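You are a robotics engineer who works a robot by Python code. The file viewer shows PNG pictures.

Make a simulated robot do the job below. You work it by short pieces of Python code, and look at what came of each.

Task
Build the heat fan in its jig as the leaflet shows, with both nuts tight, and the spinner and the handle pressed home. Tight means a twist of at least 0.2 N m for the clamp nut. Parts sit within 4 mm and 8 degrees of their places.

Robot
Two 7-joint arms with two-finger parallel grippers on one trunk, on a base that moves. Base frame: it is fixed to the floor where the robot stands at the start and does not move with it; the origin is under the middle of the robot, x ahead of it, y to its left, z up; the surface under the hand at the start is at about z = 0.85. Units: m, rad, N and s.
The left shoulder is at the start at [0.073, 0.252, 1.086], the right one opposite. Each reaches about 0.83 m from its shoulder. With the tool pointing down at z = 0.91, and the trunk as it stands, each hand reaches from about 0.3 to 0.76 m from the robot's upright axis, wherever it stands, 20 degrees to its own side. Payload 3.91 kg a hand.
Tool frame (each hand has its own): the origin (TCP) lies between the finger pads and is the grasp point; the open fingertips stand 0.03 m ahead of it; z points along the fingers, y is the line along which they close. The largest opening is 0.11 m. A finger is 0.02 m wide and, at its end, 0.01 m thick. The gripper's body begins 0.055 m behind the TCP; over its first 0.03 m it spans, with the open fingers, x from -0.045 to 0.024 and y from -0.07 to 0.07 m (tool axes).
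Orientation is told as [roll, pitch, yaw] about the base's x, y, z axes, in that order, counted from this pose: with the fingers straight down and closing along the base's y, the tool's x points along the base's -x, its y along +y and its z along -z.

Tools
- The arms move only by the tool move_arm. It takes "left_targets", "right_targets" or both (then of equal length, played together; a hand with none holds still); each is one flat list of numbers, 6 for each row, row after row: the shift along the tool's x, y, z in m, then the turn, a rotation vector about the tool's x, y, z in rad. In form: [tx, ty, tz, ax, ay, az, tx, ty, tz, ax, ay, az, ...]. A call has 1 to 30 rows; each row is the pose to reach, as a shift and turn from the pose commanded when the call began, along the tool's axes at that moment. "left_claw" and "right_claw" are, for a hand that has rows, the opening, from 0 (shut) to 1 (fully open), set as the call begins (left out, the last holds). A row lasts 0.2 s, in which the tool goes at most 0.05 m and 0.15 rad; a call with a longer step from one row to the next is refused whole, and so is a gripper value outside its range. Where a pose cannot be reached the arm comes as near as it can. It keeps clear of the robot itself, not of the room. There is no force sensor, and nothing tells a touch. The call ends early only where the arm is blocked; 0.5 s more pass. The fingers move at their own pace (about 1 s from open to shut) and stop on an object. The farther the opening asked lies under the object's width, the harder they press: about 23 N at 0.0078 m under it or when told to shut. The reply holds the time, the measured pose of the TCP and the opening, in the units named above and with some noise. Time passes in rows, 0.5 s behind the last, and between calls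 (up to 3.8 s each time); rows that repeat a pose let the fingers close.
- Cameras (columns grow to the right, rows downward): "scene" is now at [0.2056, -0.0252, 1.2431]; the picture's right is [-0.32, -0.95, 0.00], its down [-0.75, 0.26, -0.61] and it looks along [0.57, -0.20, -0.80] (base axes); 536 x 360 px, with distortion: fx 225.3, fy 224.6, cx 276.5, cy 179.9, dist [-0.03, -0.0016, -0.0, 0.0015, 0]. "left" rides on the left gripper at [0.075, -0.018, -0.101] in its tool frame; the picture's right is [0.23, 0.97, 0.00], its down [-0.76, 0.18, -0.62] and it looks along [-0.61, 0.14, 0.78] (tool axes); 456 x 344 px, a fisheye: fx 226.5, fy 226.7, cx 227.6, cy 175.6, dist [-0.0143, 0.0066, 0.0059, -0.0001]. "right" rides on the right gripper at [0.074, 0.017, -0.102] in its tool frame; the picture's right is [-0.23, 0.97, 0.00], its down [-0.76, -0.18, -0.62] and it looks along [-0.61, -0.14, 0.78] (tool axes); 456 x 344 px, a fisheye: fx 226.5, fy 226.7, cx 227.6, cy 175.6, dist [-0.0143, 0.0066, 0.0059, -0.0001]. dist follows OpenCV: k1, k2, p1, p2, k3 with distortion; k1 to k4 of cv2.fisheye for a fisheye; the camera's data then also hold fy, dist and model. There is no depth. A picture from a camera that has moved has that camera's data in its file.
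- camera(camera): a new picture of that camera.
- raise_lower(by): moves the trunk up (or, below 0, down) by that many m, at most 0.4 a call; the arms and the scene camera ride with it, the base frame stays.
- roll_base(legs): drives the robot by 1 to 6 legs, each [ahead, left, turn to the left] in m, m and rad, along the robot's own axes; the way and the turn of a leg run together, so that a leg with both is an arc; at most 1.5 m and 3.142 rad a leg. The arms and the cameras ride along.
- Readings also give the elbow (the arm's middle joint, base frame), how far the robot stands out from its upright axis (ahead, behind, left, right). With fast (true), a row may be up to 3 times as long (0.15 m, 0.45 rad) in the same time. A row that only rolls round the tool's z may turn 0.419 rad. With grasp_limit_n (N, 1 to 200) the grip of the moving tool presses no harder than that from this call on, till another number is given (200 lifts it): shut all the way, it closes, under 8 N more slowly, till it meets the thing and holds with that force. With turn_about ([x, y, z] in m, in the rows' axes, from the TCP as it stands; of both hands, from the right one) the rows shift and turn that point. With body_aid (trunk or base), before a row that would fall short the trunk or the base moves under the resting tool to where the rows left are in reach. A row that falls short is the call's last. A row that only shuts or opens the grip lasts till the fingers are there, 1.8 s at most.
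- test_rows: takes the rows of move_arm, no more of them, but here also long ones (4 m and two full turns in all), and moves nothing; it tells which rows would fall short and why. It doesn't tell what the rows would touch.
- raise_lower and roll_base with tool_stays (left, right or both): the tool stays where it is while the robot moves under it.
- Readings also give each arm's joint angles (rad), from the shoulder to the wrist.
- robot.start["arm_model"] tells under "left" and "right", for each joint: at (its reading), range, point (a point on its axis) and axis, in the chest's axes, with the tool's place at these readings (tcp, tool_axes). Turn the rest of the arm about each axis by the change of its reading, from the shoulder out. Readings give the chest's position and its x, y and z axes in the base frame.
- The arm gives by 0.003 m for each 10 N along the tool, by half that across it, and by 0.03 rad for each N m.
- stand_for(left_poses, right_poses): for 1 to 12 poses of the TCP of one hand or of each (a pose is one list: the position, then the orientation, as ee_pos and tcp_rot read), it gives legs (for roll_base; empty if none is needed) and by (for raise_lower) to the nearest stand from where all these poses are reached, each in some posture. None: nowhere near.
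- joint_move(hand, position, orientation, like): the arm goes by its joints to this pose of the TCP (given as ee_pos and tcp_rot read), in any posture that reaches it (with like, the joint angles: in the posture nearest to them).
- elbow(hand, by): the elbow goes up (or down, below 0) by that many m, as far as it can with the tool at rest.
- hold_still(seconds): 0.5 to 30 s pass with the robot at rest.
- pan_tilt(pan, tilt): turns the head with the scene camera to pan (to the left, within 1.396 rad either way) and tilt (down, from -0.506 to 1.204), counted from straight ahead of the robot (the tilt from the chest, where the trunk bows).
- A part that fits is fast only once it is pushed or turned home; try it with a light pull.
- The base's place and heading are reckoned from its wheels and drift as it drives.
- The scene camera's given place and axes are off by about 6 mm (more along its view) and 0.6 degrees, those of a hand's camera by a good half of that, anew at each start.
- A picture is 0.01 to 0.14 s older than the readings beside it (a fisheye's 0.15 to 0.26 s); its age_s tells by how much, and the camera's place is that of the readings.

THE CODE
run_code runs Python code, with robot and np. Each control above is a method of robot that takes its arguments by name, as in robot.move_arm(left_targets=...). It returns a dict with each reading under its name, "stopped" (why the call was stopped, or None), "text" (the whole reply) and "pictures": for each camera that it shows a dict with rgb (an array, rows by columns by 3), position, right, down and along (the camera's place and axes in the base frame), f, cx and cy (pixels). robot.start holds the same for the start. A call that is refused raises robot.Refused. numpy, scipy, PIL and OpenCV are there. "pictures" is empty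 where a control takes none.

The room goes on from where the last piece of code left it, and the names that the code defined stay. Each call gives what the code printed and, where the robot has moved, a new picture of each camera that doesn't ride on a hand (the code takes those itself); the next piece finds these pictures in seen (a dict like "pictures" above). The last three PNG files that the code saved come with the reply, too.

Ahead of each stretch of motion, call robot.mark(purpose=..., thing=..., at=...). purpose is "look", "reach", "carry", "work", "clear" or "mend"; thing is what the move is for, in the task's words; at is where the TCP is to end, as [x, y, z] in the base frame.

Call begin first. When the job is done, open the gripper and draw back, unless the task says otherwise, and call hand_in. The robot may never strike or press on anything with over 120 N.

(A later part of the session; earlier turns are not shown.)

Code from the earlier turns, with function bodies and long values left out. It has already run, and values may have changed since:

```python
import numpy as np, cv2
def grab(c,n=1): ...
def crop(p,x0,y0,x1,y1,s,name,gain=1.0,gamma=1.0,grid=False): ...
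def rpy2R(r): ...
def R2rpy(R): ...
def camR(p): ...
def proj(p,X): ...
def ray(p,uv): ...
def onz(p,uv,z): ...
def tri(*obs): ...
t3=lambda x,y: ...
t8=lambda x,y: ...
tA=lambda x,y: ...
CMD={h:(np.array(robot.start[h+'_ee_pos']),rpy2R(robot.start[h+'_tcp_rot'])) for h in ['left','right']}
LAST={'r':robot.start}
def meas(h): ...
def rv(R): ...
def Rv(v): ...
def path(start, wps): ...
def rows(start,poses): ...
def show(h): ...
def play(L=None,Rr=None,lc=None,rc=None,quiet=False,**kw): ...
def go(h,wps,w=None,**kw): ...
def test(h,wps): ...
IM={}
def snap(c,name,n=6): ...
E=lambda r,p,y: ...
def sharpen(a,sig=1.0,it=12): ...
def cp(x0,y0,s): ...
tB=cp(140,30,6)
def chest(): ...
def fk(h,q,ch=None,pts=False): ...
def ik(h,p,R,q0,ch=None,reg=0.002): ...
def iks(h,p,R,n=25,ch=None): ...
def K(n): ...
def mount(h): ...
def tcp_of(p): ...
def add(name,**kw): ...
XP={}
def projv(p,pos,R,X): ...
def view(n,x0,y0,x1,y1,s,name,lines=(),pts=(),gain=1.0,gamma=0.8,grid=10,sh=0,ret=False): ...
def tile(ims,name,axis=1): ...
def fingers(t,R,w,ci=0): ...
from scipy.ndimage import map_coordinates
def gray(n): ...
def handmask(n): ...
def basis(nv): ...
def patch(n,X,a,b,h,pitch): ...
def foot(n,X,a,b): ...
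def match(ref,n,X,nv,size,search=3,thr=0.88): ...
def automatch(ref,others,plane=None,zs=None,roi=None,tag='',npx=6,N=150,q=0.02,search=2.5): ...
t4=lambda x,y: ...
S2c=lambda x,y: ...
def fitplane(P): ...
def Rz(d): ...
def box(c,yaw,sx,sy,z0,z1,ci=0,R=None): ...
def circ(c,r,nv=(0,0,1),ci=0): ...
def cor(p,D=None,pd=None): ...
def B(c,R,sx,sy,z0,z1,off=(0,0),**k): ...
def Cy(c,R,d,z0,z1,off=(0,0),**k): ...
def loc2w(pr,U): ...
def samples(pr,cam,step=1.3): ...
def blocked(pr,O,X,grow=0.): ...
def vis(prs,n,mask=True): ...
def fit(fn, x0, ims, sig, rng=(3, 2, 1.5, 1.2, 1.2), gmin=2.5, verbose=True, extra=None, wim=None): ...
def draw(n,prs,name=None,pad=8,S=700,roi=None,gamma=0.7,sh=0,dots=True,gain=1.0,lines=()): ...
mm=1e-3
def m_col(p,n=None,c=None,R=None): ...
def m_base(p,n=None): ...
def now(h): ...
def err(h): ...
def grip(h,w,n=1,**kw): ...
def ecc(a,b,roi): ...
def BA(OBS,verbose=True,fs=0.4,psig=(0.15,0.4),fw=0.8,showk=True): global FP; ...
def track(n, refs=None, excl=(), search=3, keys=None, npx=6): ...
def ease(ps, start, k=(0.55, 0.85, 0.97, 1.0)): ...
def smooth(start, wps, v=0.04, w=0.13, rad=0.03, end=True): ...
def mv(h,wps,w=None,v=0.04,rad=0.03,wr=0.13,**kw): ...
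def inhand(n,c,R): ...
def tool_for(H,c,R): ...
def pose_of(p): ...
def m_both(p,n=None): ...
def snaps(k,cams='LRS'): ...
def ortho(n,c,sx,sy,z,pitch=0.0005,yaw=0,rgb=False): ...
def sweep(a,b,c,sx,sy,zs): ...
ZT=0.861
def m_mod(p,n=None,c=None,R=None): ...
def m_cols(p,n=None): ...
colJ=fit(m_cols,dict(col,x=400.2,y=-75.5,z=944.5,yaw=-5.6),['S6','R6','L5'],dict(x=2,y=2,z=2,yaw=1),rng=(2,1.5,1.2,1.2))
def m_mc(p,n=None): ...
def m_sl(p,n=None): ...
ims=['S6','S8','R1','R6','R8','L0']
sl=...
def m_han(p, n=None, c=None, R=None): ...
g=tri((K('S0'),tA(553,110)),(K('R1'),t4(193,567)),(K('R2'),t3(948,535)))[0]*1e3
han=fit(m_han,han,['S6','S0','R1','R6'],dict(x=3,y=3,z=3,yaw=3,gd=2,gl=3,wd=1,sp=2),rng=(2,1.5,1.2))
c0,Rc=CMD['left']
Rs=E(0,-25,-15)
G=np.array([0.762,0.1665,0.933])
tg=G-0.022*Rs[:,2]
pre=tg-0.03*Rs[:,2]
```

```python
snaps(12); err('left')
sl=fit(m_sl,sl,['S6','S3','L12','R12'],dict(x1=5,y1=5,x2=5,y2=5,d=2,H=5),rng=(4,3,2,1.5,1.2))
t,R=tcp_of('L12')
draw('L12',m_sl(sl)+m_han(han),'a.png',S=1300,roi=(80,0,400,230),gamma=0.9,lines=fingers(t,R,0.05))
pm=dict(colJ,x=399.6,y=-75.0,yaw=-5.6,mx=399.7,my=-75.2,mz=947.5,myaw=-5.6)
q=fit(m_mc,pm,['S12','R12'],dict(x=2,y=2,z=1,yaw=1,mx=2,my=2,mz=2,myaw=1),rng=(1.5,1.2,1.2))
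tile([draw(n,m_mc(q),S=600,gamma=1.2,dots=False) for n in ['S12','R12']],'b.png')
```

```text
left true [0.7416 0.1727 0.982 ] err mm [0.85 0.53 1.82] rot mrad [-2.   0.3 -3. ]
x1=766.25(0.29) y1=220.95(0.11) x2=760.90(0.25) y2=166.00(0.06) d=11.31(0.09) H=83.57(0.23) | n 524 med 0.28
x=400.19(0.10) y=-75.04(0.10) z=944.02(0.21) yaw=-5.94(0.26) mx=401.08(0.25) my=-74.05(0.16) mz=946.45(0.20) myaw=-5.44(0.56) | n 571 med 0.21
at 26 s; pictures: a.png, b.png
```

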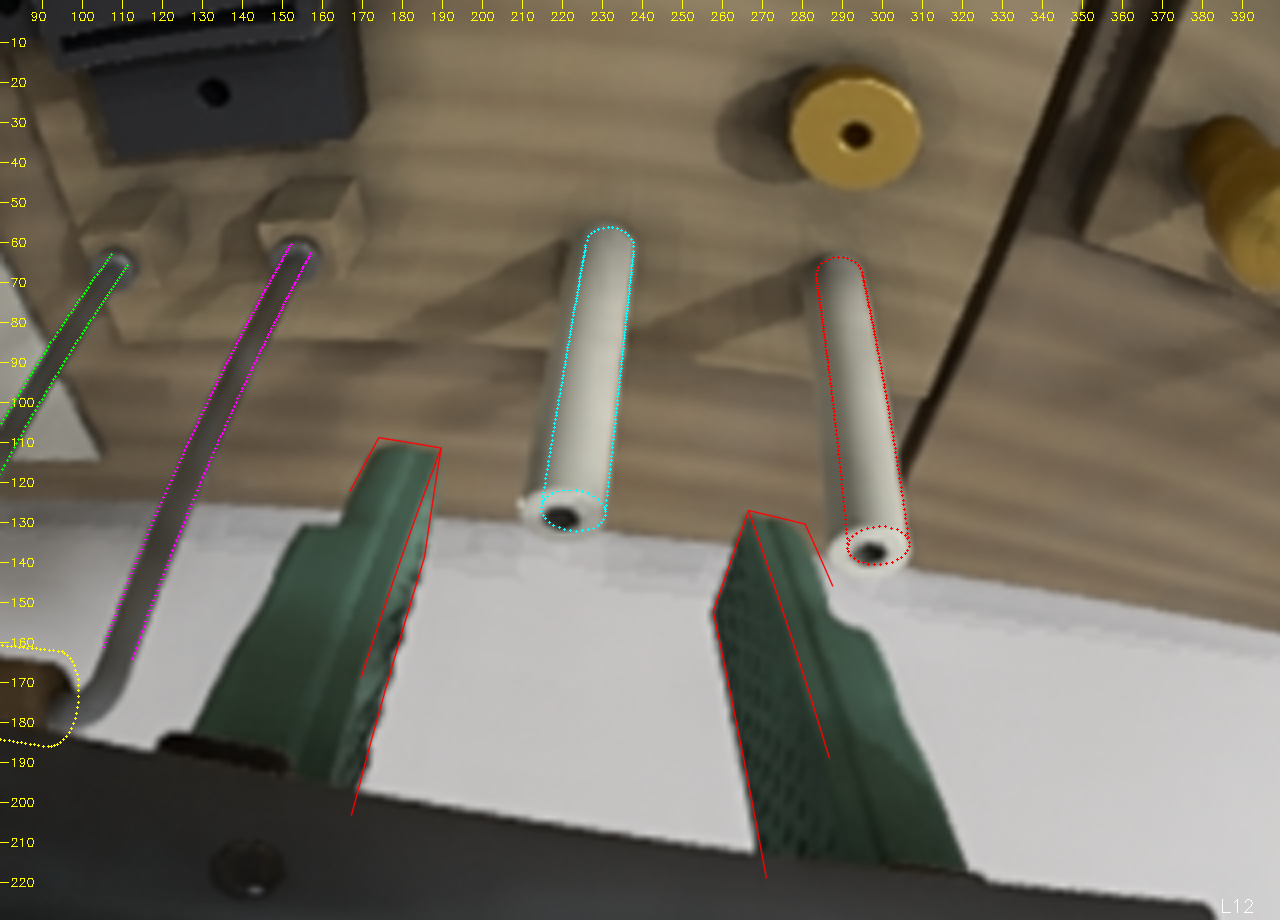

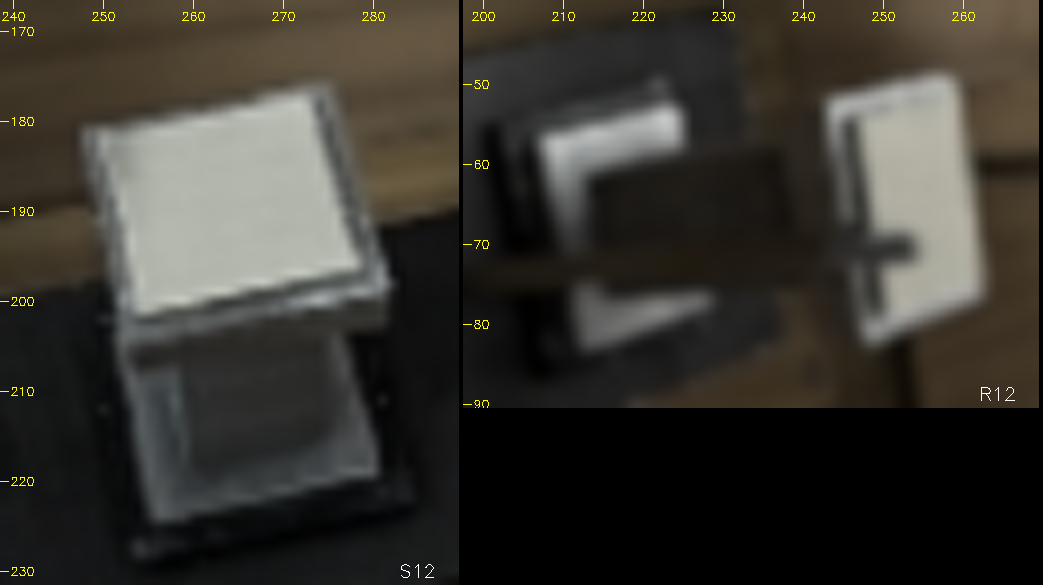

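```python
def m_sl(p,n=None):
    o=[]
    for i in (1,2):
        c=np.array([p['x%d'%i],p['y%d'%i],ZT*1e3])*mm
        o+=[Cy(c,np.eye(3),p['d']*mm,0,p['H']*mm),Cy(c,np.eye(3),p['di']*mm,(p['H']+.01)*mm,(p['H']+.01)*mm)]
    return o
sl=dict(x1=766.5,y1=219.5,x2=761,y2=164.3,d=15,H=83.5,di=7)
sl=fit(m_sl,sl,['S6','S3','L12'],dict(x1=5,y1=5,x2=5,y2=5,d=0.5,H=2,di=1),rng=(1.5,1.2,1.2),gmin=1.5)
draw('L12',m_sl(sl),'a.png',S=900,gamma=0.9)
```

```text
x1=766.46(0.23) y1=219.19(0.08) x2=760.72(0.24) y2=164.18(0.06) d=14.83(0.07) H=85.21(0.19) di=6.20(0.20) | n 646 med 0.24
at 26 s; pictures: a.png
```

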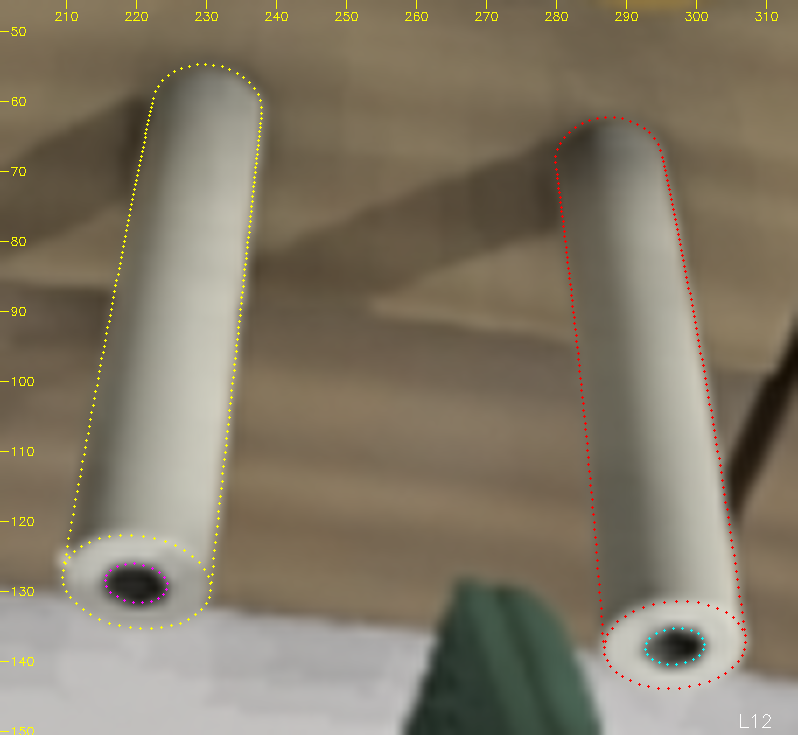

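```python
G=np.array([0.7607,0.1642,0.934]); tg=G-0.021*Rs[:,2]-np.array([0.0006,0.0005,0.001])
robot.mark(purpose='reach',thing='sleeve',at=[float(v) for v in tg])
mv('left',[(tg,Rs,0.015)],w=0.028)
err('left')
grip('left',0)
err('left')
```

```text
left t 27.7 pos [0.7521 0.1662 0.9515] err mm [ 0.6  0.2 -0.5] rot err [-0.0018  0.0039 -0.0015] open 0.028 q [2.115, 0.3, -1.456, 0.855, 1.379, -1.25, 0.302] 
left true [0.7535 0.1664 0.9526] err mm [1.93 0.41 0.59] rot mrad [-2.3  3.3 -2.1]
left t 28.3 pos [0.7521 0.1661 0.9515] err mm [ 0.6  0.1 -0.5] rot err [-0.0018  0.0039 -0.0015] open 0.0138 q [2.115, 0.3, -1.456, 0.855, 1.379, -1.25, 0.302] 
left true [0.7535 0.1664 0.9525] err mm [1.94 0.4  0.51] rot mrad [-2.2  3.1 -2.3]
at 28 s; pictures: scene
```

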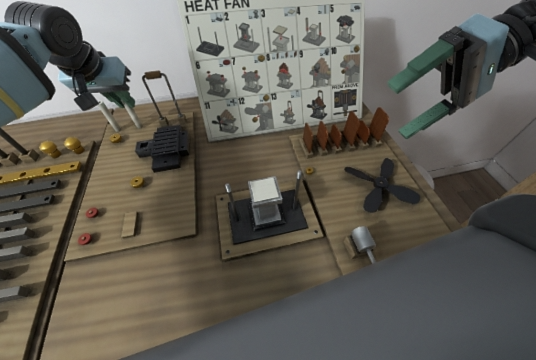

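```python
snaps(13,'LS')
def Raxis(ax,ay): return Rv(np.radians([ax,ay,0]))
def m_s1(p,n=None,c=None,R=None):
    # origin: middle of the lower end
    c=np.array([p['x'],p['y'],p['z']])*mm if c is None else c; R=Raxis(p['rx'],p['ry']) if R is None else R
    return [Cy(c,R,0.0149,0,p['H']*mm),Cy(c,R,0.0064,(p['H']+.01)*mm,(p['H']+.01)*mm)]
s1=fit(m_s1,dict(x=760.7,y=164.2,z=861,H=85,rx=0,ry=0),['L13','S13'],dict(x=2,y=2,H=2,rx=1,ry=0.3),rng=(2,1.5,1.2),gmin=1.5)
draw('L13',m_s1(s1),'a.png',S=800,gamma=0.9,pad=30)
Hs=inhand('L13',np.array([s1['x'],s1['y'],s1['z']])*mm,Raxis(s1['rx'],s1['ry'])); print(Hs)
SR=np.array([0.3997,-0.0751,0])+Rz(-5.6)@np.array([0,-0.056,0]); SL=2*np.array([0.3997,-0.0751,0])-SR; print(SR,SL)
for ya in (-15,-35,-55):
    t,R=tool_for(Hs,SR+[0,0,0.99],Rz(ya+15)); print(ya,t)
    test('left',[(CMD['left'][0]+[0,0,0.09],Rs),(t+[0.1,0.08,0.0],R),(t,R),(t-[0,0,0.125],R)])
```

```text
x=760.16(0.20) y=164.43(0.08) H=84.32(0.26) rx=0.53(0.10) ry=0.09(0.25) | n 241 med 0.19
(array([0.032 , 0.0002, 0.086 ]), array([[-0.8756,  0.2317, -0.4239],
       [ 0.261 ,  0.9653, -0.0114],
       [ 0.4065, -0.1206, -0.9057]]))
[ 0.3942 -0.1308  0.    ] [ 0.4052 -0.0194  0.    ]
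-15 [ 0.3873 -0.128   1.0814]
every row is in reach
-35 [ 0.3887 -0.1258  1.0814]
every row is in reach
-55 [ 0.3907 -0.1242  1.0814]
every row is in reach
at 28 s; pictures: scene, a.png
```

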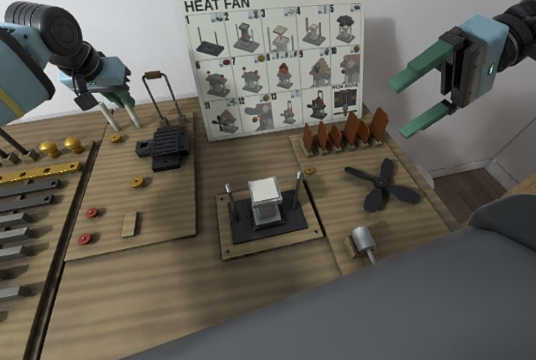

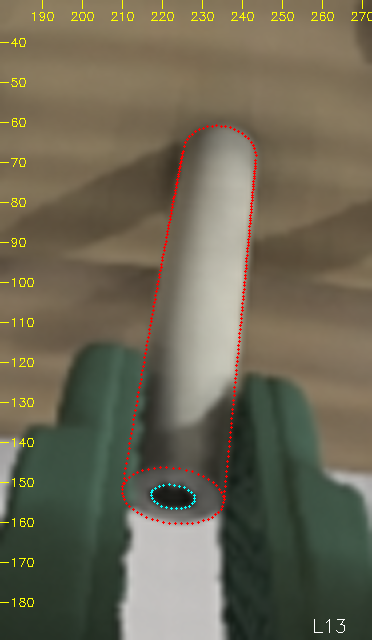

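```python
t,R=tool_for(Hs,SR+[0,0,0.987],Rz(-20)); t=t-np.array([0.0006,0.0004,0.0008])
robot.mark(purpose='carry',thing='sleeve',at=[float(t[0]),float(t[1]),0.957])
c0=CMD['left'][0]
mv('left',[(c0+[0,0,0.085],Rs,0.03),(c0+[-0.08,-0.03,0.135],Rs),(t+[0.03,0.0,0.018],R),(t+[0,0,0.01],R,0.02),(t,R,0.01)],rad=0.02)
```

```text
left t 32.4 pos [ 0.3896 -0.1266  1.0785] err mm [ 1.5 -0.4  0.9] rot err [-0.0022 -0.0025  0.0006] open 0.0138 q [2.407, -0.01, -1.346, 1.803, 1.511, -1.553, 1.239]
at 32 s; pictures: scene
```

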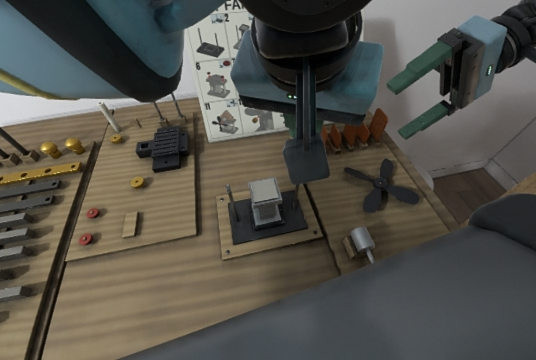

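```python
snaps(14); err('left')
t,R=tcp_of('L14'); cS,RS=t+R@Hs[0],R@Hs[1]; print(cS,RS[:,2])
def m_stud(p,n=None,k='s'):
    c=np.array([p[k+'x'],p[k+'y'],0])*mm
    return [Cy(c,np.eye(3),p['sd']*mm,0.87,p['sz']*mm,only=['side','top'],sil=True)]
def m_ss(p,n=None): return m_s1(p)+m_stud(p)
ps=dict(x=cS[0]*1e3,y=cS[1]*1e3,z=cS[2]*1e3,H=s1['H'],rx=-np.degrees(RS[1,2]),ry=np.degrees(RS[0,2]),sx=SR[0]*1e3,sy=SR[1]*1e3,sd=5.8,sz=979.5)
tile([draw(n,m_ss(ps),S=900,gamma=0.7,pad=14) for n in ['L14','S14']],'a.png'); draw('R14',m_ss(ps),'b.png',S=1300,gamma=0.7,pad=14)
```

```text
left true [ 0.3895 -0.1282  1.0782] err mm [ 1.42 -1.99  0.52] rot mrad [-0.2 -0.9  0.2]
[ 0.3951 -0.1332  0.9867] [-0.0009  0.0002  1.    ]
at 32 s; pictures: a.png, b.png
```

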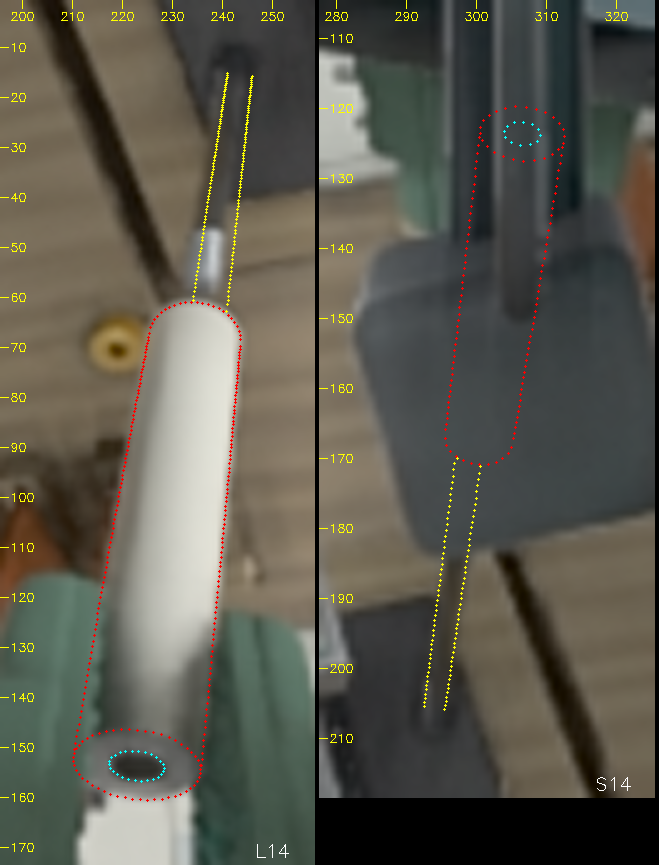

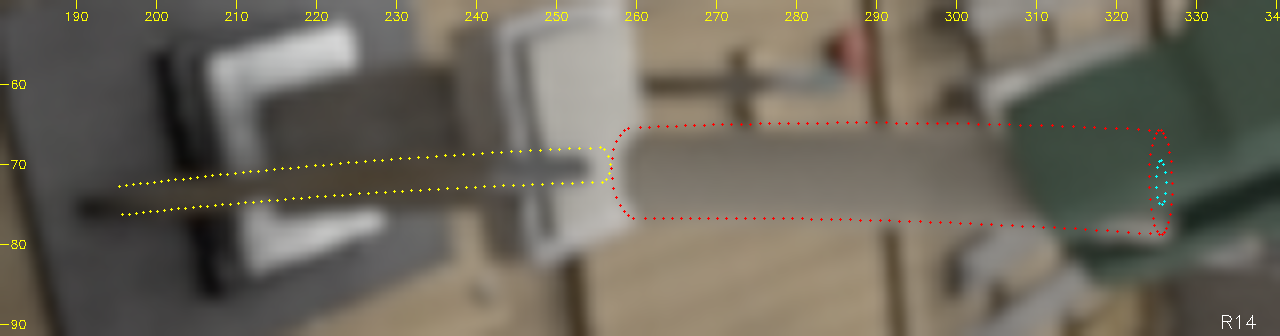

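```python
def strip(n,c,z0,z1,wd=0.014,pitch=0.0002,axis=(0,0,1),sh=0):
    # picture of the plane through an axis that faces the camera; returns picture and its sideways direction
    cam=K(n); c=np.array(c,float); ax=np.array(axis,float); v=c+ax*(z0+z1)/2-cam['position']; s=np.cross(v,ax); s/=np.linalg.norm(s)
    U,Z=np.meshgrid(np.arange(-wd,wd+1e-9,pitch),np.arange(z1,z0,-pitch)); uv=proj(cam,c+U.reshape(-1,1)*s+Z.reshape(-1,1)*ax)
    a=sharpen(cam['rgb'],sh,10) if sh else cam['rgb']
    return np.stack([map_coordinates(a[...,k],[uv[:,1],uv[:,0]],order=3,mode='nearest').reshape(U.shape) for k in range(3)],-1),s
def strips(ns,c,z0,z1,name,wd=0.014,pitch=0.00012,gamma=0.7,axis=(0,0,1),marks=(3,7.5),sh=0,gain=1.0):
    o=[]
    for n in ns:
        a,s=strip(n,c,z0,z1,wd,pitch,axis,sh); b=(np.clip(a*gain/255,0,1)**gamma*255).astype(np.uint8).copy(); W=b.shape[1]
        for z in np.arange(np.ceil(z0/0.005)*0.005,z1,0.005):
            Y=int((z1-z)/pitch); cv2.line(b,(0,Y),(8,Y),(255,255,0),1); cv2.putText(b,'%d'%round(z*1e3),(10,Y+4),0,0.35,(255,255,0),1)
            for m in (0,)+tuple(marks)+tuple(-np.array(marks)): cv2.line(b,(int(round((wd+m*mm)/pitch)),Y-3),(int(round((wd+m*mm)/pitch)),Y+3),(255,0,0),1)
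        cv2.putText(b,n,(W-50,14),0,0.5,(255,255,255),1); o.append(b); print(n,'picture right =',np.round(s,2))
    tile(o,name)
strips(['L14','R14','S12','L4','L8','R3'],SR,0.935,1.035,'a.png')
```

```text
L14 picture right = [-0.46 -0.89  0.  ]
R14 picture right = [ 0.97 -0.26  0.  ]
S12 picture right = [-0.48 -0.88  0.  ]
L4 picture right = [-0.61 -0.79  0.  ]
L8 picture right = [-0.62 -0.78  0.  ]
R3 picture right = [ 0.97 -0.26  0.  ]
at 32 s; pictures: a.png
```

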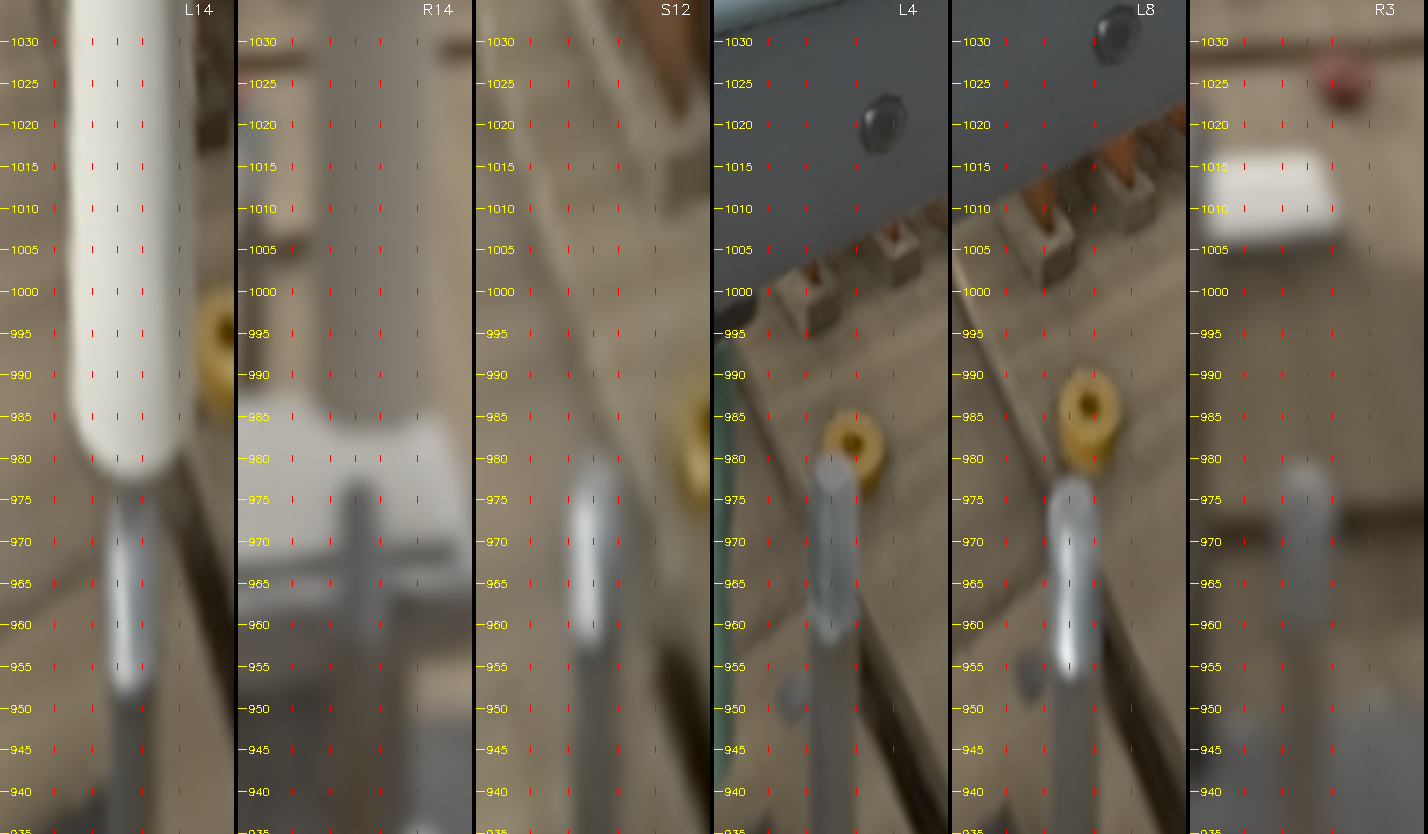

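```python
c0,Rc=CMD['left']; d=np.array([-0.0016,0.0008,0])
mv('left',[(c0+d+[0,0,-0.003],Rc,0.004),(c0+d+[0,0,-0.0125],Rc,0.004)],rad=0.001)
err('left')
```

```text
left t 33.5 pos [ 0.3878 -0.1256  1.0654] err mm [ 1.3 -0.2  0.3] rot err [-0.0007 -0.0035  0.0014] open 0.0138 q [2.388, -0.007, -1.365, 1.829, 1.489, -1.543, 1.257] 
left true [ 0.3888 -0.1256  1.0669] err mm [ 2.33 -0.17  1.78] rot mrad [-0.7 -2.2  0.8]
at 34 s; pictures: scene
```

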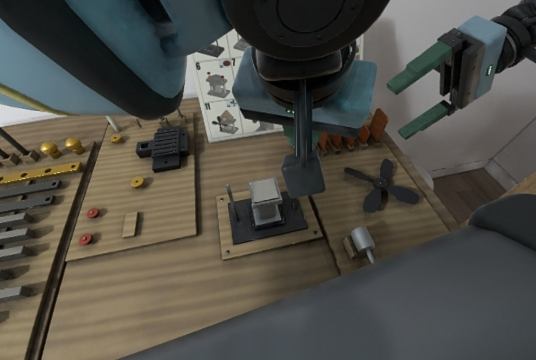

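```python
snaps(15,'LR')
strips(['L14','L15','R14','R15'],SR,0.935,1.035,'a.png')
print(np.abs(IM['L15']['rgb']-IM['L14']['rgb'])[100:160,215:235].mean())
```

```text
L14 picture right = [-0.46 -0.89  0.  ]
L15 picture right = [-0.48 -0.88  0.  ]
R14 picture right = [ 0.97 -0.26  0.  ]
R15 picture right = [ 0.97 -0.26  0.  ]
4.5629168
at 34 s; pictures: a.png
```

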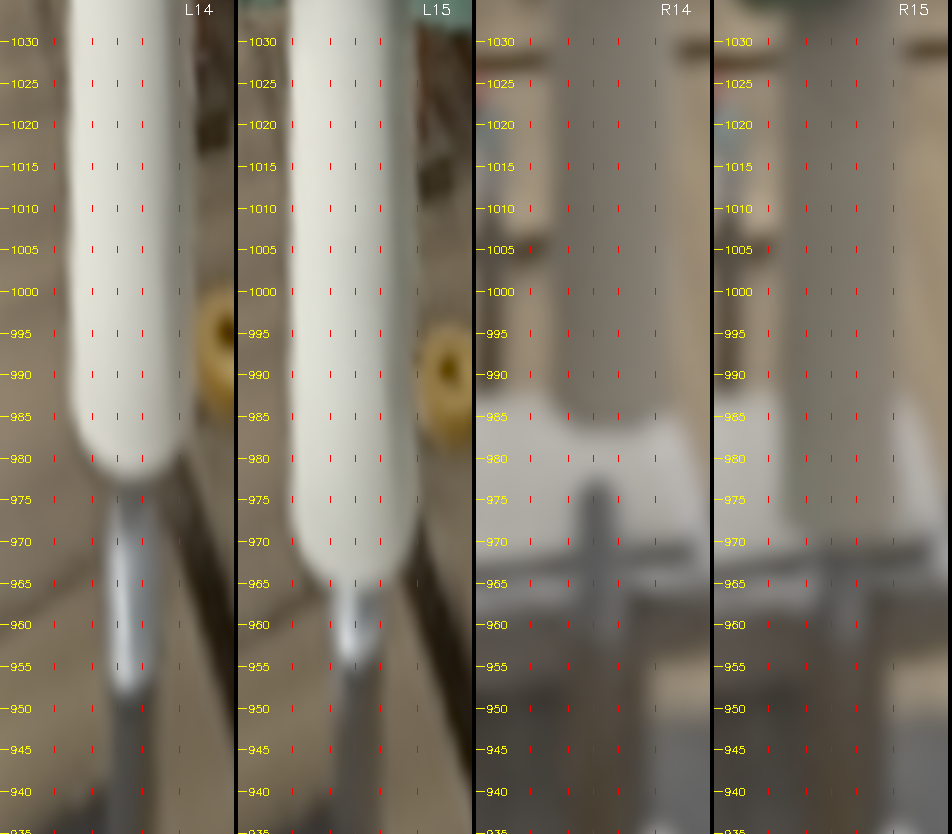

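```python
c0,Rc=CMD['left']
mv('left',[(c0+[-0.0003,0,-0.02],Rc,0.012),(c0+[-0.0003,0,-0.095],Rc,0.025),(c0+[-0.0003,0,-0.1095],Rc,0.008)])
err('left')
```

```text
left t 35.5 pos [ 0.3872 -0.1242  0.9562] err mm [1.  1.2 0.6] rot err [-0.0007 -0.0035  0.0014] open 0.0138 q [2.241, -0.005, -1.562, 1.927, 1.279, -1.417, 1.361] 
left true [ 0.3874 -0.1261  0.956 ] err mm [ 1.24 -0.7   0.32] rot mrad [ 2.  -1.  -0.1]
at 36 s; pictures: scene
```

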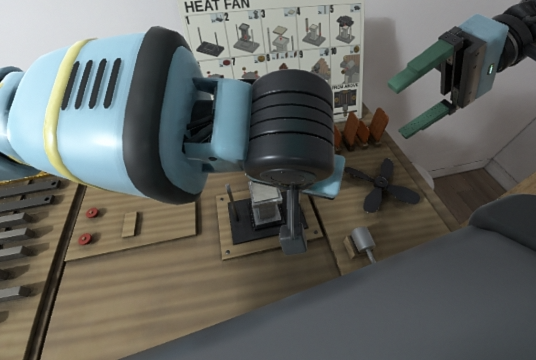

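```python
snaps(16)
strips(['L16','R16','S16'],SR,0.85,0.99,'a.png',pitch=0.00016,gamma=0.5,wd=0.02)
```

```text
L16 picture right = [-0.47 -0.88  0.  ]
R16 picture right = [ 0.97 -0.26  0.  ]
S16 picture right = [-0.48 -0.88  0.  ]
at 36 s; pictures: a.png
```

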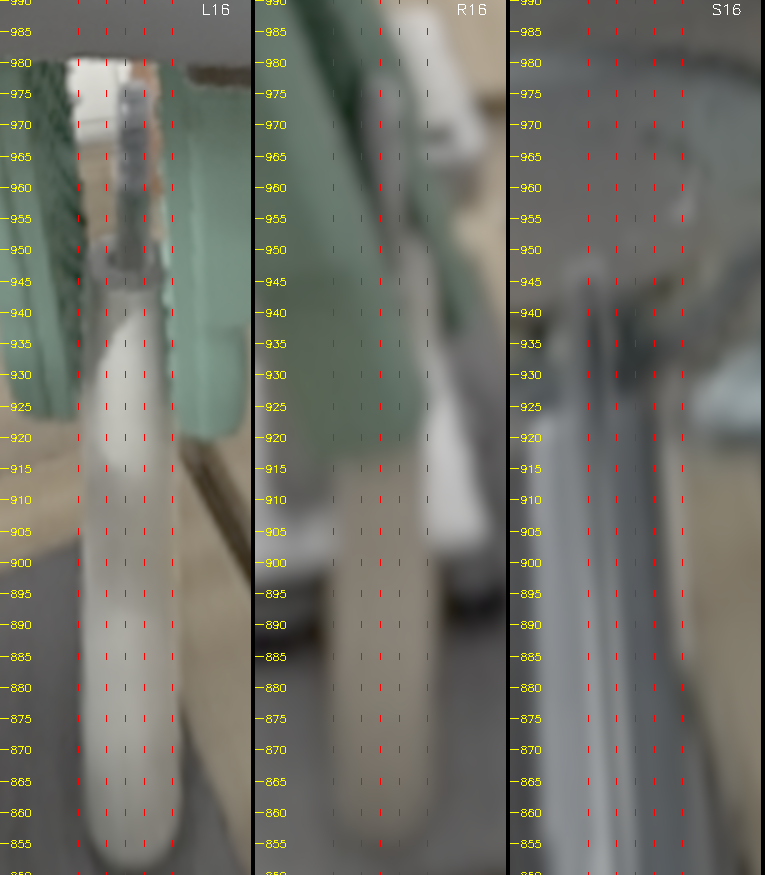

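```python
c0,Rc=CMD['left']
Rs2=E(0,-25,-5); G=np.array([0.7660,0.2192,0.934]); tg=G-0.021*Rs2[:,2]-np.array([0.0010,0.0003,0.0006]); pre=tg-0.03*Rs2[:,2]
test('left',[(c0+[0,0,0.07],Rc),([0.56,0.08,1.04],E(0,-25,-15)),(pre,Rs2),(tg,Rs2),(tg+[0,0,0.06],Rs2)])
robot.mark(purpose='clear',thing='sleeve',at=[0.387,-0.125,1.03])
grip('left',0.024)
robot.mark(purpose='reach',thing='sleeve',at=[float(v) for v in tg])
mv('left',[(c0+[0,0,0.09],Rc,0.03),([0.56,0.08,1.045],E(0,-25,-15)),(pre+[-0.04,0.0,0.025],Rs2),(pre,Rs2,0.02)],rad=0.02)
```

```text
every row is in reach
left t 36.1 pos [ 0.387  -0.1241  0.956 ] err mm [0.8 1.3 0.4] rot err [-0.0007 -0.0035  0.0014] open 0.0238 q [2.241, -0.003, -1.562, 1.927, 1.279, -1.417, 1.361] 
left t 40.5 pos [0.7437 0.2219 0.9805] err mm [0.2 1.1 0.9] rot err [-0.0025  0.0026 -0.003 ] open 0.0238 q [2.173, 0.417, -1.485, 0.953, 1.37, -1.309, 0.463]
at 41 s; pictures: scene
```

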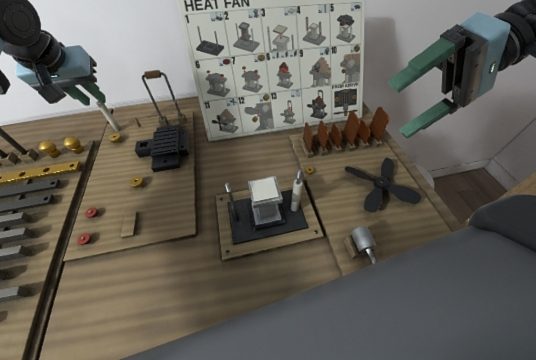

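```python
snaps(17); err('left')
s2=fit(m_s1,dict(x=766.4,y=219.2,z=861,H=84.3,rx=0,ry=0),['L17','S17'],dict(x=2,y=2,H=2),rng=(2,1.5,1.2),gmin=1.5)
t,R=tcp_of('L17')
draw('L17',m_s1(s2),'a.png',S=1000,gamma=0.9,roi=(60,0,380,200))
```

```text
left true [0.7446 0.222  0.9799] err mm [1.03 1.21 0.31] rot mrad [-2.4  3.4 -2.2]
x=766.72(0.26) y=219.86(0.05) H=83.67(0.23) | n 274 med 0.19
at 41 s; pictures: a.png
```

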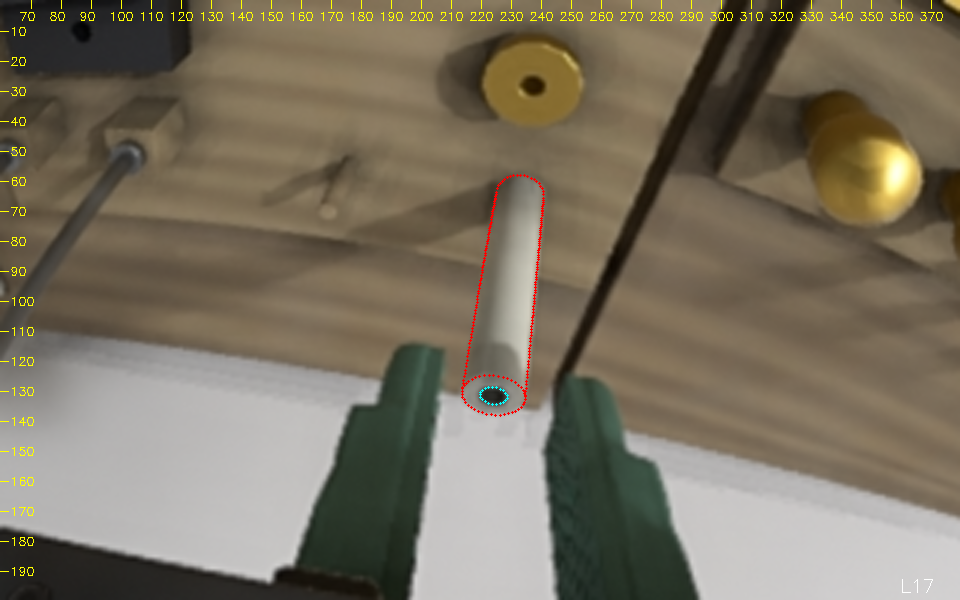

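```python
mv('left',[(tg+[0,-0.0002,0],Rs2,0.015)])
grip('left',0)
err('left')
```

```text
left t 41.6 pos [0.7574 0.2203 0.9534] err mm [1.2 0.8 1. ] rot err [-0.0007  0.0024 -0.0022] open 0.0238 q [2.129, 0.37, -1.482, 0.86, 1.354, -1.262, 0.419] 
left t 42.2 pos [0.7573 0.2202 0.9533] err mm [1.1 0.7 0.9] rot err [-0.0025  0.0026 -0.003 ] open 0.0139 q [2.129, 0.37, -1.482, 0.862, 1.354, -1.262, 0.421] 
left true [0.7575 0.219  0.9512] err mm [ 1.32 -0.43 -1.26] rot mrad [-2.9  3.  -2.3]
at 42 s; pictures: scene
```

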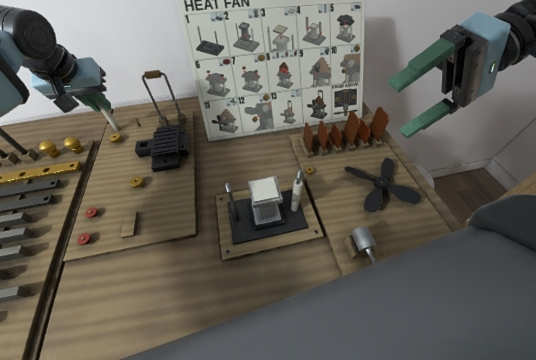

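```python
snaps(18,'LS')
s2=fit(m_s1,dict(x=766.4,y=219.5,z=861,H=84.0,rx=0,ry=0),['L18'],dict(x=2,y=2,z=1,rx=1,ry=0.3),rng=(2,1.5,1.2),gmin=1.5)
Hs2=inhand('L18',np.array([s2['x'],s2['y'],s2['z']])*mm,Raxis(s2['rx'],s2['ry'])); print(Hs2[0])
t,R=tool_for(Hs2,SL+[0,0,0.985],Rz(-30)); t=t-np.array([0.0016,0.0,0.0006])
c0=CMD['left'][0]
test('left',[(c0+[0,0,0.06],Rs2),(t,R),(t-[0,0,0.12],R)])
robot.mark(purpose='carry',thing='sleeve',at=[float(t[0]),float(t[1]),0.956])
mv('left',[(c0+[0,0,0.07],Rs2,0.03),(c0+[-0.08,-0.03,0.125],Rs2),(t+[0.03,0.015,0.018],R),(t+[0,0,0.01],R,0.02),(t,R,0.01)],rad=0.02)
```

```text
x=764.08(0.41) y=217.40(0.10) z=862.32(0.44) rx=-1.79(0.14) ry=0.29(0.26) | n 128 med 0.41
[ 0.0313 -0.0008  0.0836]
every row is in reach
left t 46.2 pos [ 0.3973 -0.0178  1.074 ] err mm [ 0.4 -1.   0.7] rot err [-0.0004 -0.0014  0.0017] open 0.0139 q [2.417, 0.309, -1.351, 2.08, 1.571, -1.557, 1.19]
at 46 s; pictures: scene
```

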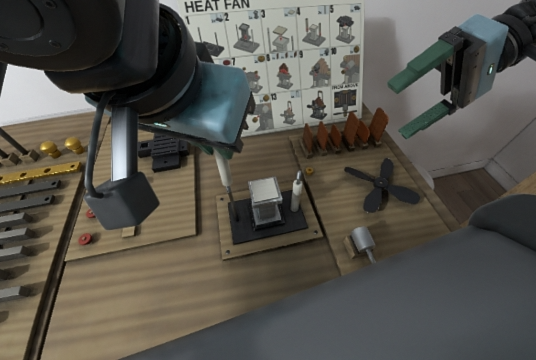

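```python
snaps(19); err('left')
t,R=tcp_of('L19'); print(t+R@Hs2[0],(R@Hs2[1])[:,2])
strips(['L19','R19','S19','S17','R17'],SL,0.935,1.035,'a.png')
```

```text
left true [ 0.3972 -0.0168  1.0741] err mm [ 0.3  -0.07  0.74] rot mrad [-0.8 -2.  -0.1]
[ 0.404  -0.0195  0.9852] [-0.002   0.0008  1.    ]
L19 picture right = [-0.43 -0.9   0.  ]
R19 picture right = [ 0.98 -0.21  0.  ]
S19 picture right = [ 0.02 -1.    0.  ]
S17 picture right = [ 0.02 -1.    0.  ]
R17 picture right = [ 0.98 -0.21  0.  ]
at 46 s; pictures: a.png
```

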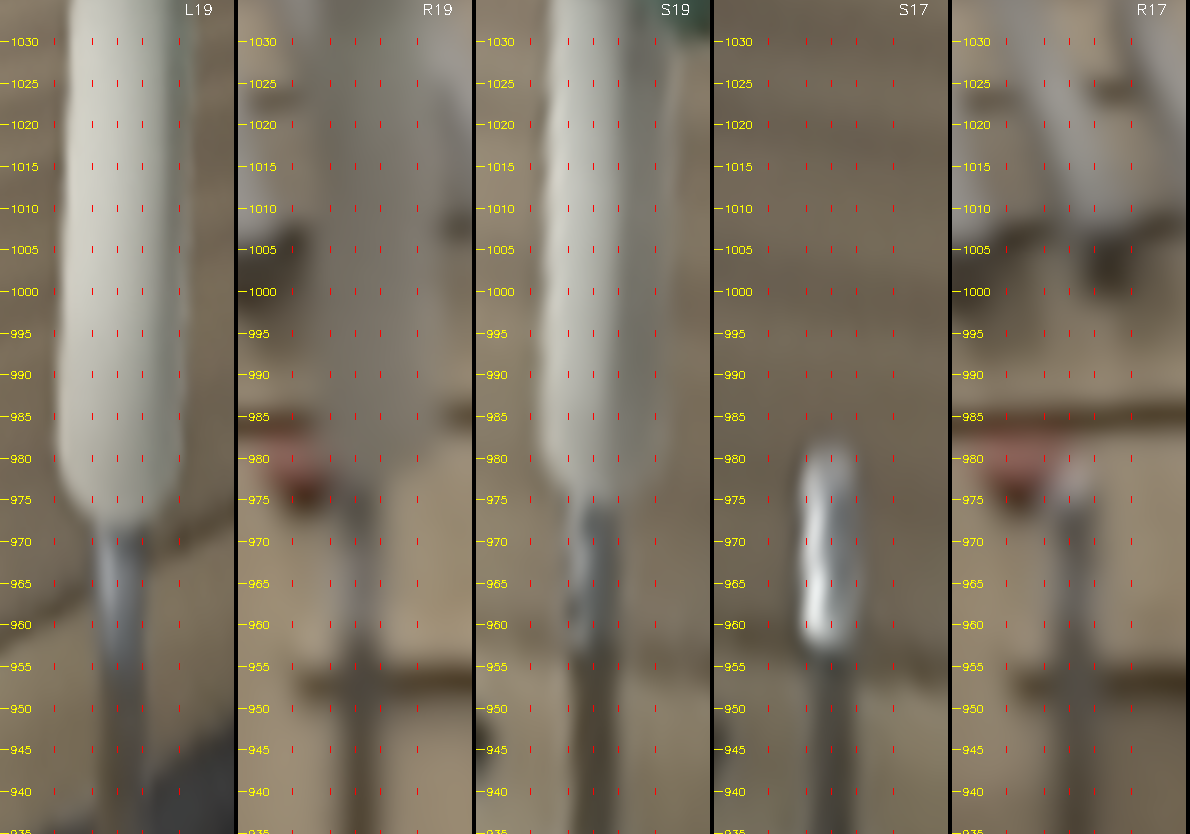

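```python
c0,Rc=CMD['left']
b=c0+Rc@Hs[0]; Rn=Rz(-30)@Rs2; d=np.array([-0.0020,0.0010,0])
print(rv(Rn@Rc.T),b)
t1=b+d-Rn@Hs[0]
mv('left',[(t1,Rn,0.003),(t1+[0,0,-0.0085],Rn,0.004)],rad=0.001)
err('left')
```

```text
[-0.0236  0.0159  0.0023] [ 0.4044 -0.0187  0.9819]
left t 47.3 pos [ 0.3972 -0.0142  1.067 ] err mm [ 0.8 -0.6  2.1] rot err [ 0.0012  0.0032 -0.0016] open 0.0139 q [2.389, 0.333, -1.351, 2.103, 1.56, -1.534, 1.197] 
left true [ 0.3973 -0.0131  1.065 ] err mm [0.93 0.49 0.11] rot mrad [-4.4  1.7  1. ]
at 47 s; pictures: scene
```

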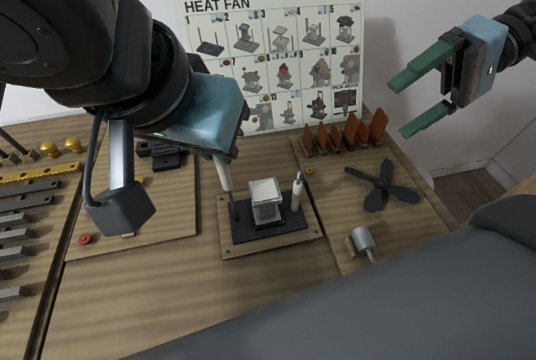

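```python
_snap0=snap
def snap(c,name,n=6):
    p=_snap0(c,name,n)
    if c!='scene':
        # the picture's place and the TCP reading each carry their own noise: use their mean
        t,R=tcp_of(p); te,Re=p['tcp']; Rc_=camR(p)
        p['pd0']=np.r_[Rc_.T@((te-t)/2+np.cross(rv(Re@R.T)/2,p['position']-t)),Rc_.T@rv(Re@R.T)/2]; p['pd']=p['pd0'].copy()
    return p
def tcpb(n):
    p=IM[n]; q=cor(p,{p['cam']:np.zeros(6)}); return tcp_of(q)
def inhand(n,c,R):
    t,Rt=tcpb(n); return Rt.T@(np.array(c)-t),Rt.T@R
snaps(20)
strips(['L19','L20','R19','R20','S19','S20'],SL,0.935,1.035,'a.png')
```

```text
L19 picture right = [-0.43 -0.9   0.  ]
L20 picture right = [-0.47 -0.88  0.  ]
R19 picture right = [ 0.98 -0.21  0.  ]
R20 picture right = [ 0.98 -0.21  0.  ]
S19 picture right = [ 0.02 -1.    0.  ]
S20 picture right = [ 0.02 -1.    0.  ]
at 47 s; pictures: a.png
```

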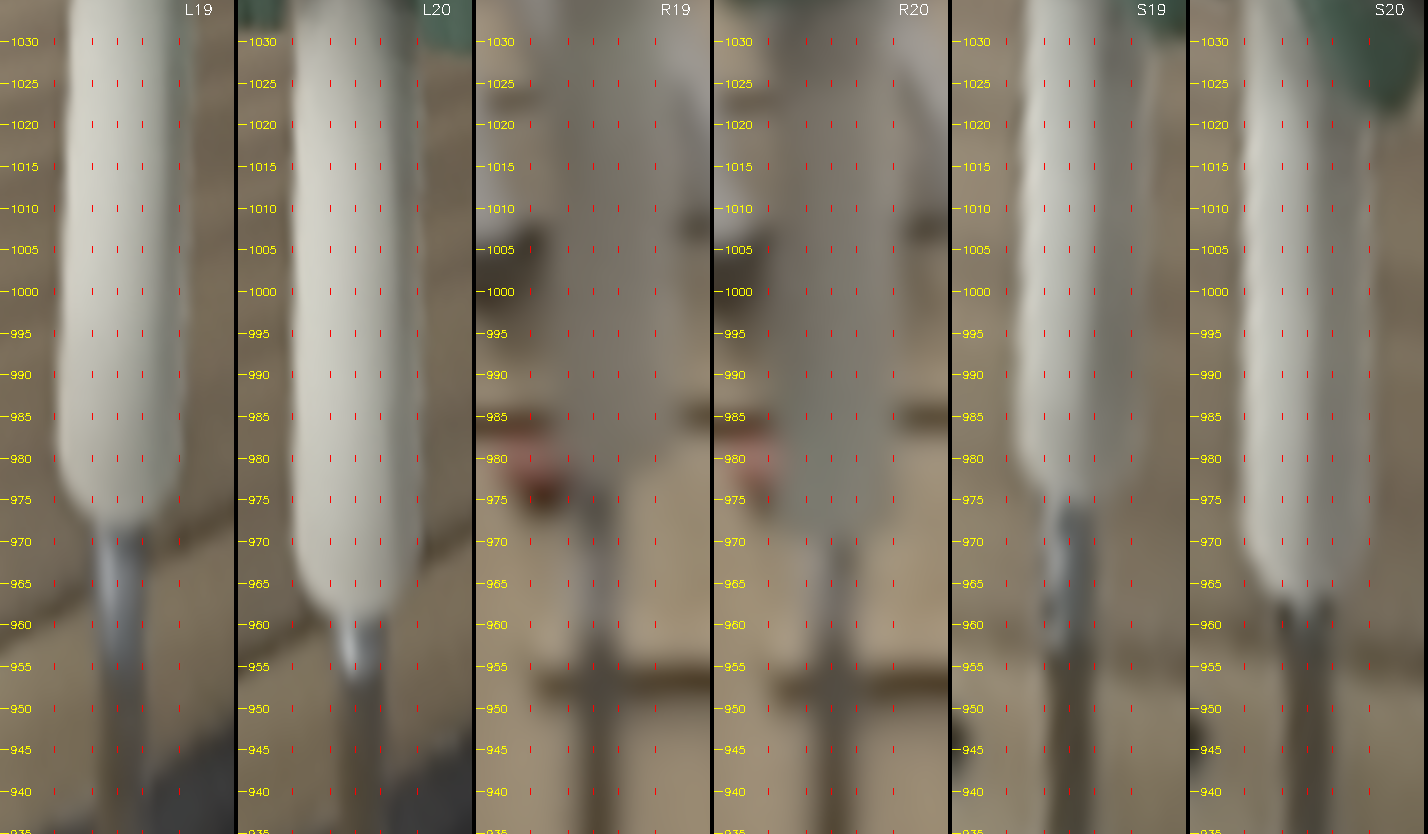

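```python
c0,Rc=CMD['left']
mv('left',[(c0+[0,0,-0.02],Rc,0.012),(c0+[0,0,-0.094],Rc,0.025),(c0+[0,0,-0.1088],Rc,0.008)])
err('left')
def m_head(p,n=None,c=None,R=None,slots=True):
    # origin: middle of the underside; x towards the handle ledge, the motor boss at -x
    c=np.array([p['x'],p['y'],p['z']])*mm if c is None else c; R=Rv(np.radians([p.get('rx',0),p.get('ry',0),0]))@Rz(p['yaw']) if R is None else R
    g=lambda k:p[k]*mm
    o=[B(c,R,g('W'),g('L'),0,g('eh')),B(c,R,g('W'),g('bl'),g('eh'),g('bh'),only=['top','side']),
       B(c,R,g('mx'),g('my'),0,g('mh'),off=(-g('W')/2-g('mx')/2,0),only=['top','side']),B(c,R,g('lx'),g('ly'),0,g('lh'),off=(g('W')/2+g('lx')/2,0),only=['top','side']),
       B(c,R,g('so'),g('so2'),g('mh')+1e-5,g('mh')+1e-5,off=(-g('sox'),0))]
    o+=[Cy(c,R,g('hd'),g('eh')+1e-5,g('eh')+1e-5,off=(0,s*g('sp'))) for s in (1,-1)]
    o+=[Cy(c,R,g('hhd'),g('lh')+1e-5,g('lh')+1e-5,off=(g('hx'),s*g('hy'))) for s in (1,-1)]
    if slots: o+=[B(c,R,g('sl'),g('sw'),g('bh')+1e-5,g('bh')+1e-5,off=(0,(i-2.5)*g('pitch'))) for i in range(6)]
    return o
for k in ['socket','hh1','hh2']: print(k,XP[k])
tb=cp(130,118,12)
print('ear hole near',tri((K('S6'),(164.3,160.3)),(K('L0'),tB(346,575)),(K('L1'),(241,143.5))))
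print('ear hole far',tri((K('L0'),tB(264,864)),(K('L1'),(235,204)),(K('L12'),(133,22.5))))
for a,b in [((150.5,154.3),(261.3,157.8)),((176.7,150.6),(217.5,156.2)),((134,149.2),(285,173.7)),((151,167.7),(263.5,133.8))]: print(tri((K('S6'),a),(K('L1'),b)))
```

```text
left t 49.2 pos [ 0.398  -0.014   0.9563] err mm [ 1.6 -0.4  0.2] rot err [-0.0013  0.0013 -0.001 ] open 0.0139 q [2.231, 0.34, -1.539, 2.21, 1.292, -1.429, 1.293] 
left true [ 0.3975 -0.0133  0.9567] err mm [1.08 0.3  0.59] rot mrad [-0.4  1.1 -0.8]
socket [0.6497 0.1414 0.8865]
hh1 [0.6175 0.058  0.882 ]
hh2 [0.6662 0.0532 0.8802]
ear hole near (array([0.5918, 0.1   , 0.8747]), [0.1, 0.3, 0.4])
ear hole far (array([0.7031, 0.0882, 0.8736]), [0.3, 0.3, 1.3])
(array([0.6094, 0.1255, 0.8846]), [0.2, 0.3])
(array([0.605 , 0.0695, 0.8822]), [0.1, 0.1])
(array([0.6342, 0.159 , 0.8884]), [0.0, 0.0])
(array([0.5804, 0.1293, 0.8731]), [0.1, 0.1])
at 49 s; pictures: scene
```

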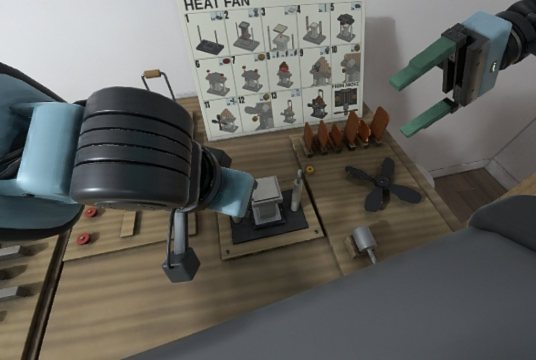

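```python
snaps(21)
head=dict(x=647.4,y=94.1,z=861,yaw=-95.8,W=58,L=136,eh=12.5,bl=76,bh=24.5,mx=33,my=30,mh=24.5,lx=19,ly=64,lh=20,so=14,so2=14,sox=47.5,hd=6.5,sp=56,hhd=5.5,hx=38.5,hy=24,sl=50,sw=2.5,pitch=13)
ims=['L1','L0','L3b','S6','S12','L12','L17','L6']
sg={k:1.5 for k in head}; sg['z']=0; sg['sp']=0.3; sg['pitch']=0.5
head=fit(m_head,head,['L1','L0','S6','S12'],sg,rng=(2,1.5,1.2,1,1),gmin=1.5)
tile([draw(n,m_head(head),S=780,gamma=0.6,gain=1.4) for n in ['L1','S12']],'a.png')
tile([draw(n,m_head(head),S=780,gamma=0.6,gain=1.4) for n in ['L3b','L12']],'b.png')
strips(['L21','R21'],SL,0.85,0.99,'c.png',pitch=0.0002,gamma=0.5,wd=0.02)
```

```text
x=646.17(0.16) y=93.98(0.07) yaw=-95.88(0.09) W=58.00(0.15) L=138.42(0.31) eh=13.78(0.24) bl=73.74(0.25) bh=25.11(0.19) mx=37.36(0.21) my=31.44(0.29) mh=24.04(0.24) lx=19.53(0.19) ly=67.28(0.47) lh=19.83(0.26) so=15.64(0.37) so2=15.61(0.44) sox=48.27(0.21) hd=6.72(0.42) sp=55.80(0.22) hhd=5.83(0.29) hx=38.75(0.21) hy=23.77(0.21) sl=49.86(0.41) sw=0.71(0.14) pitch=12.80(0.04) | n 2445 med 0.26
L21 picture right = [-0.47 -0.88  0.  ]
R21 picture right = [ 0.98 -0.21  0.  ]
at 49 s; pictures: a.png, b.png, c.png
```

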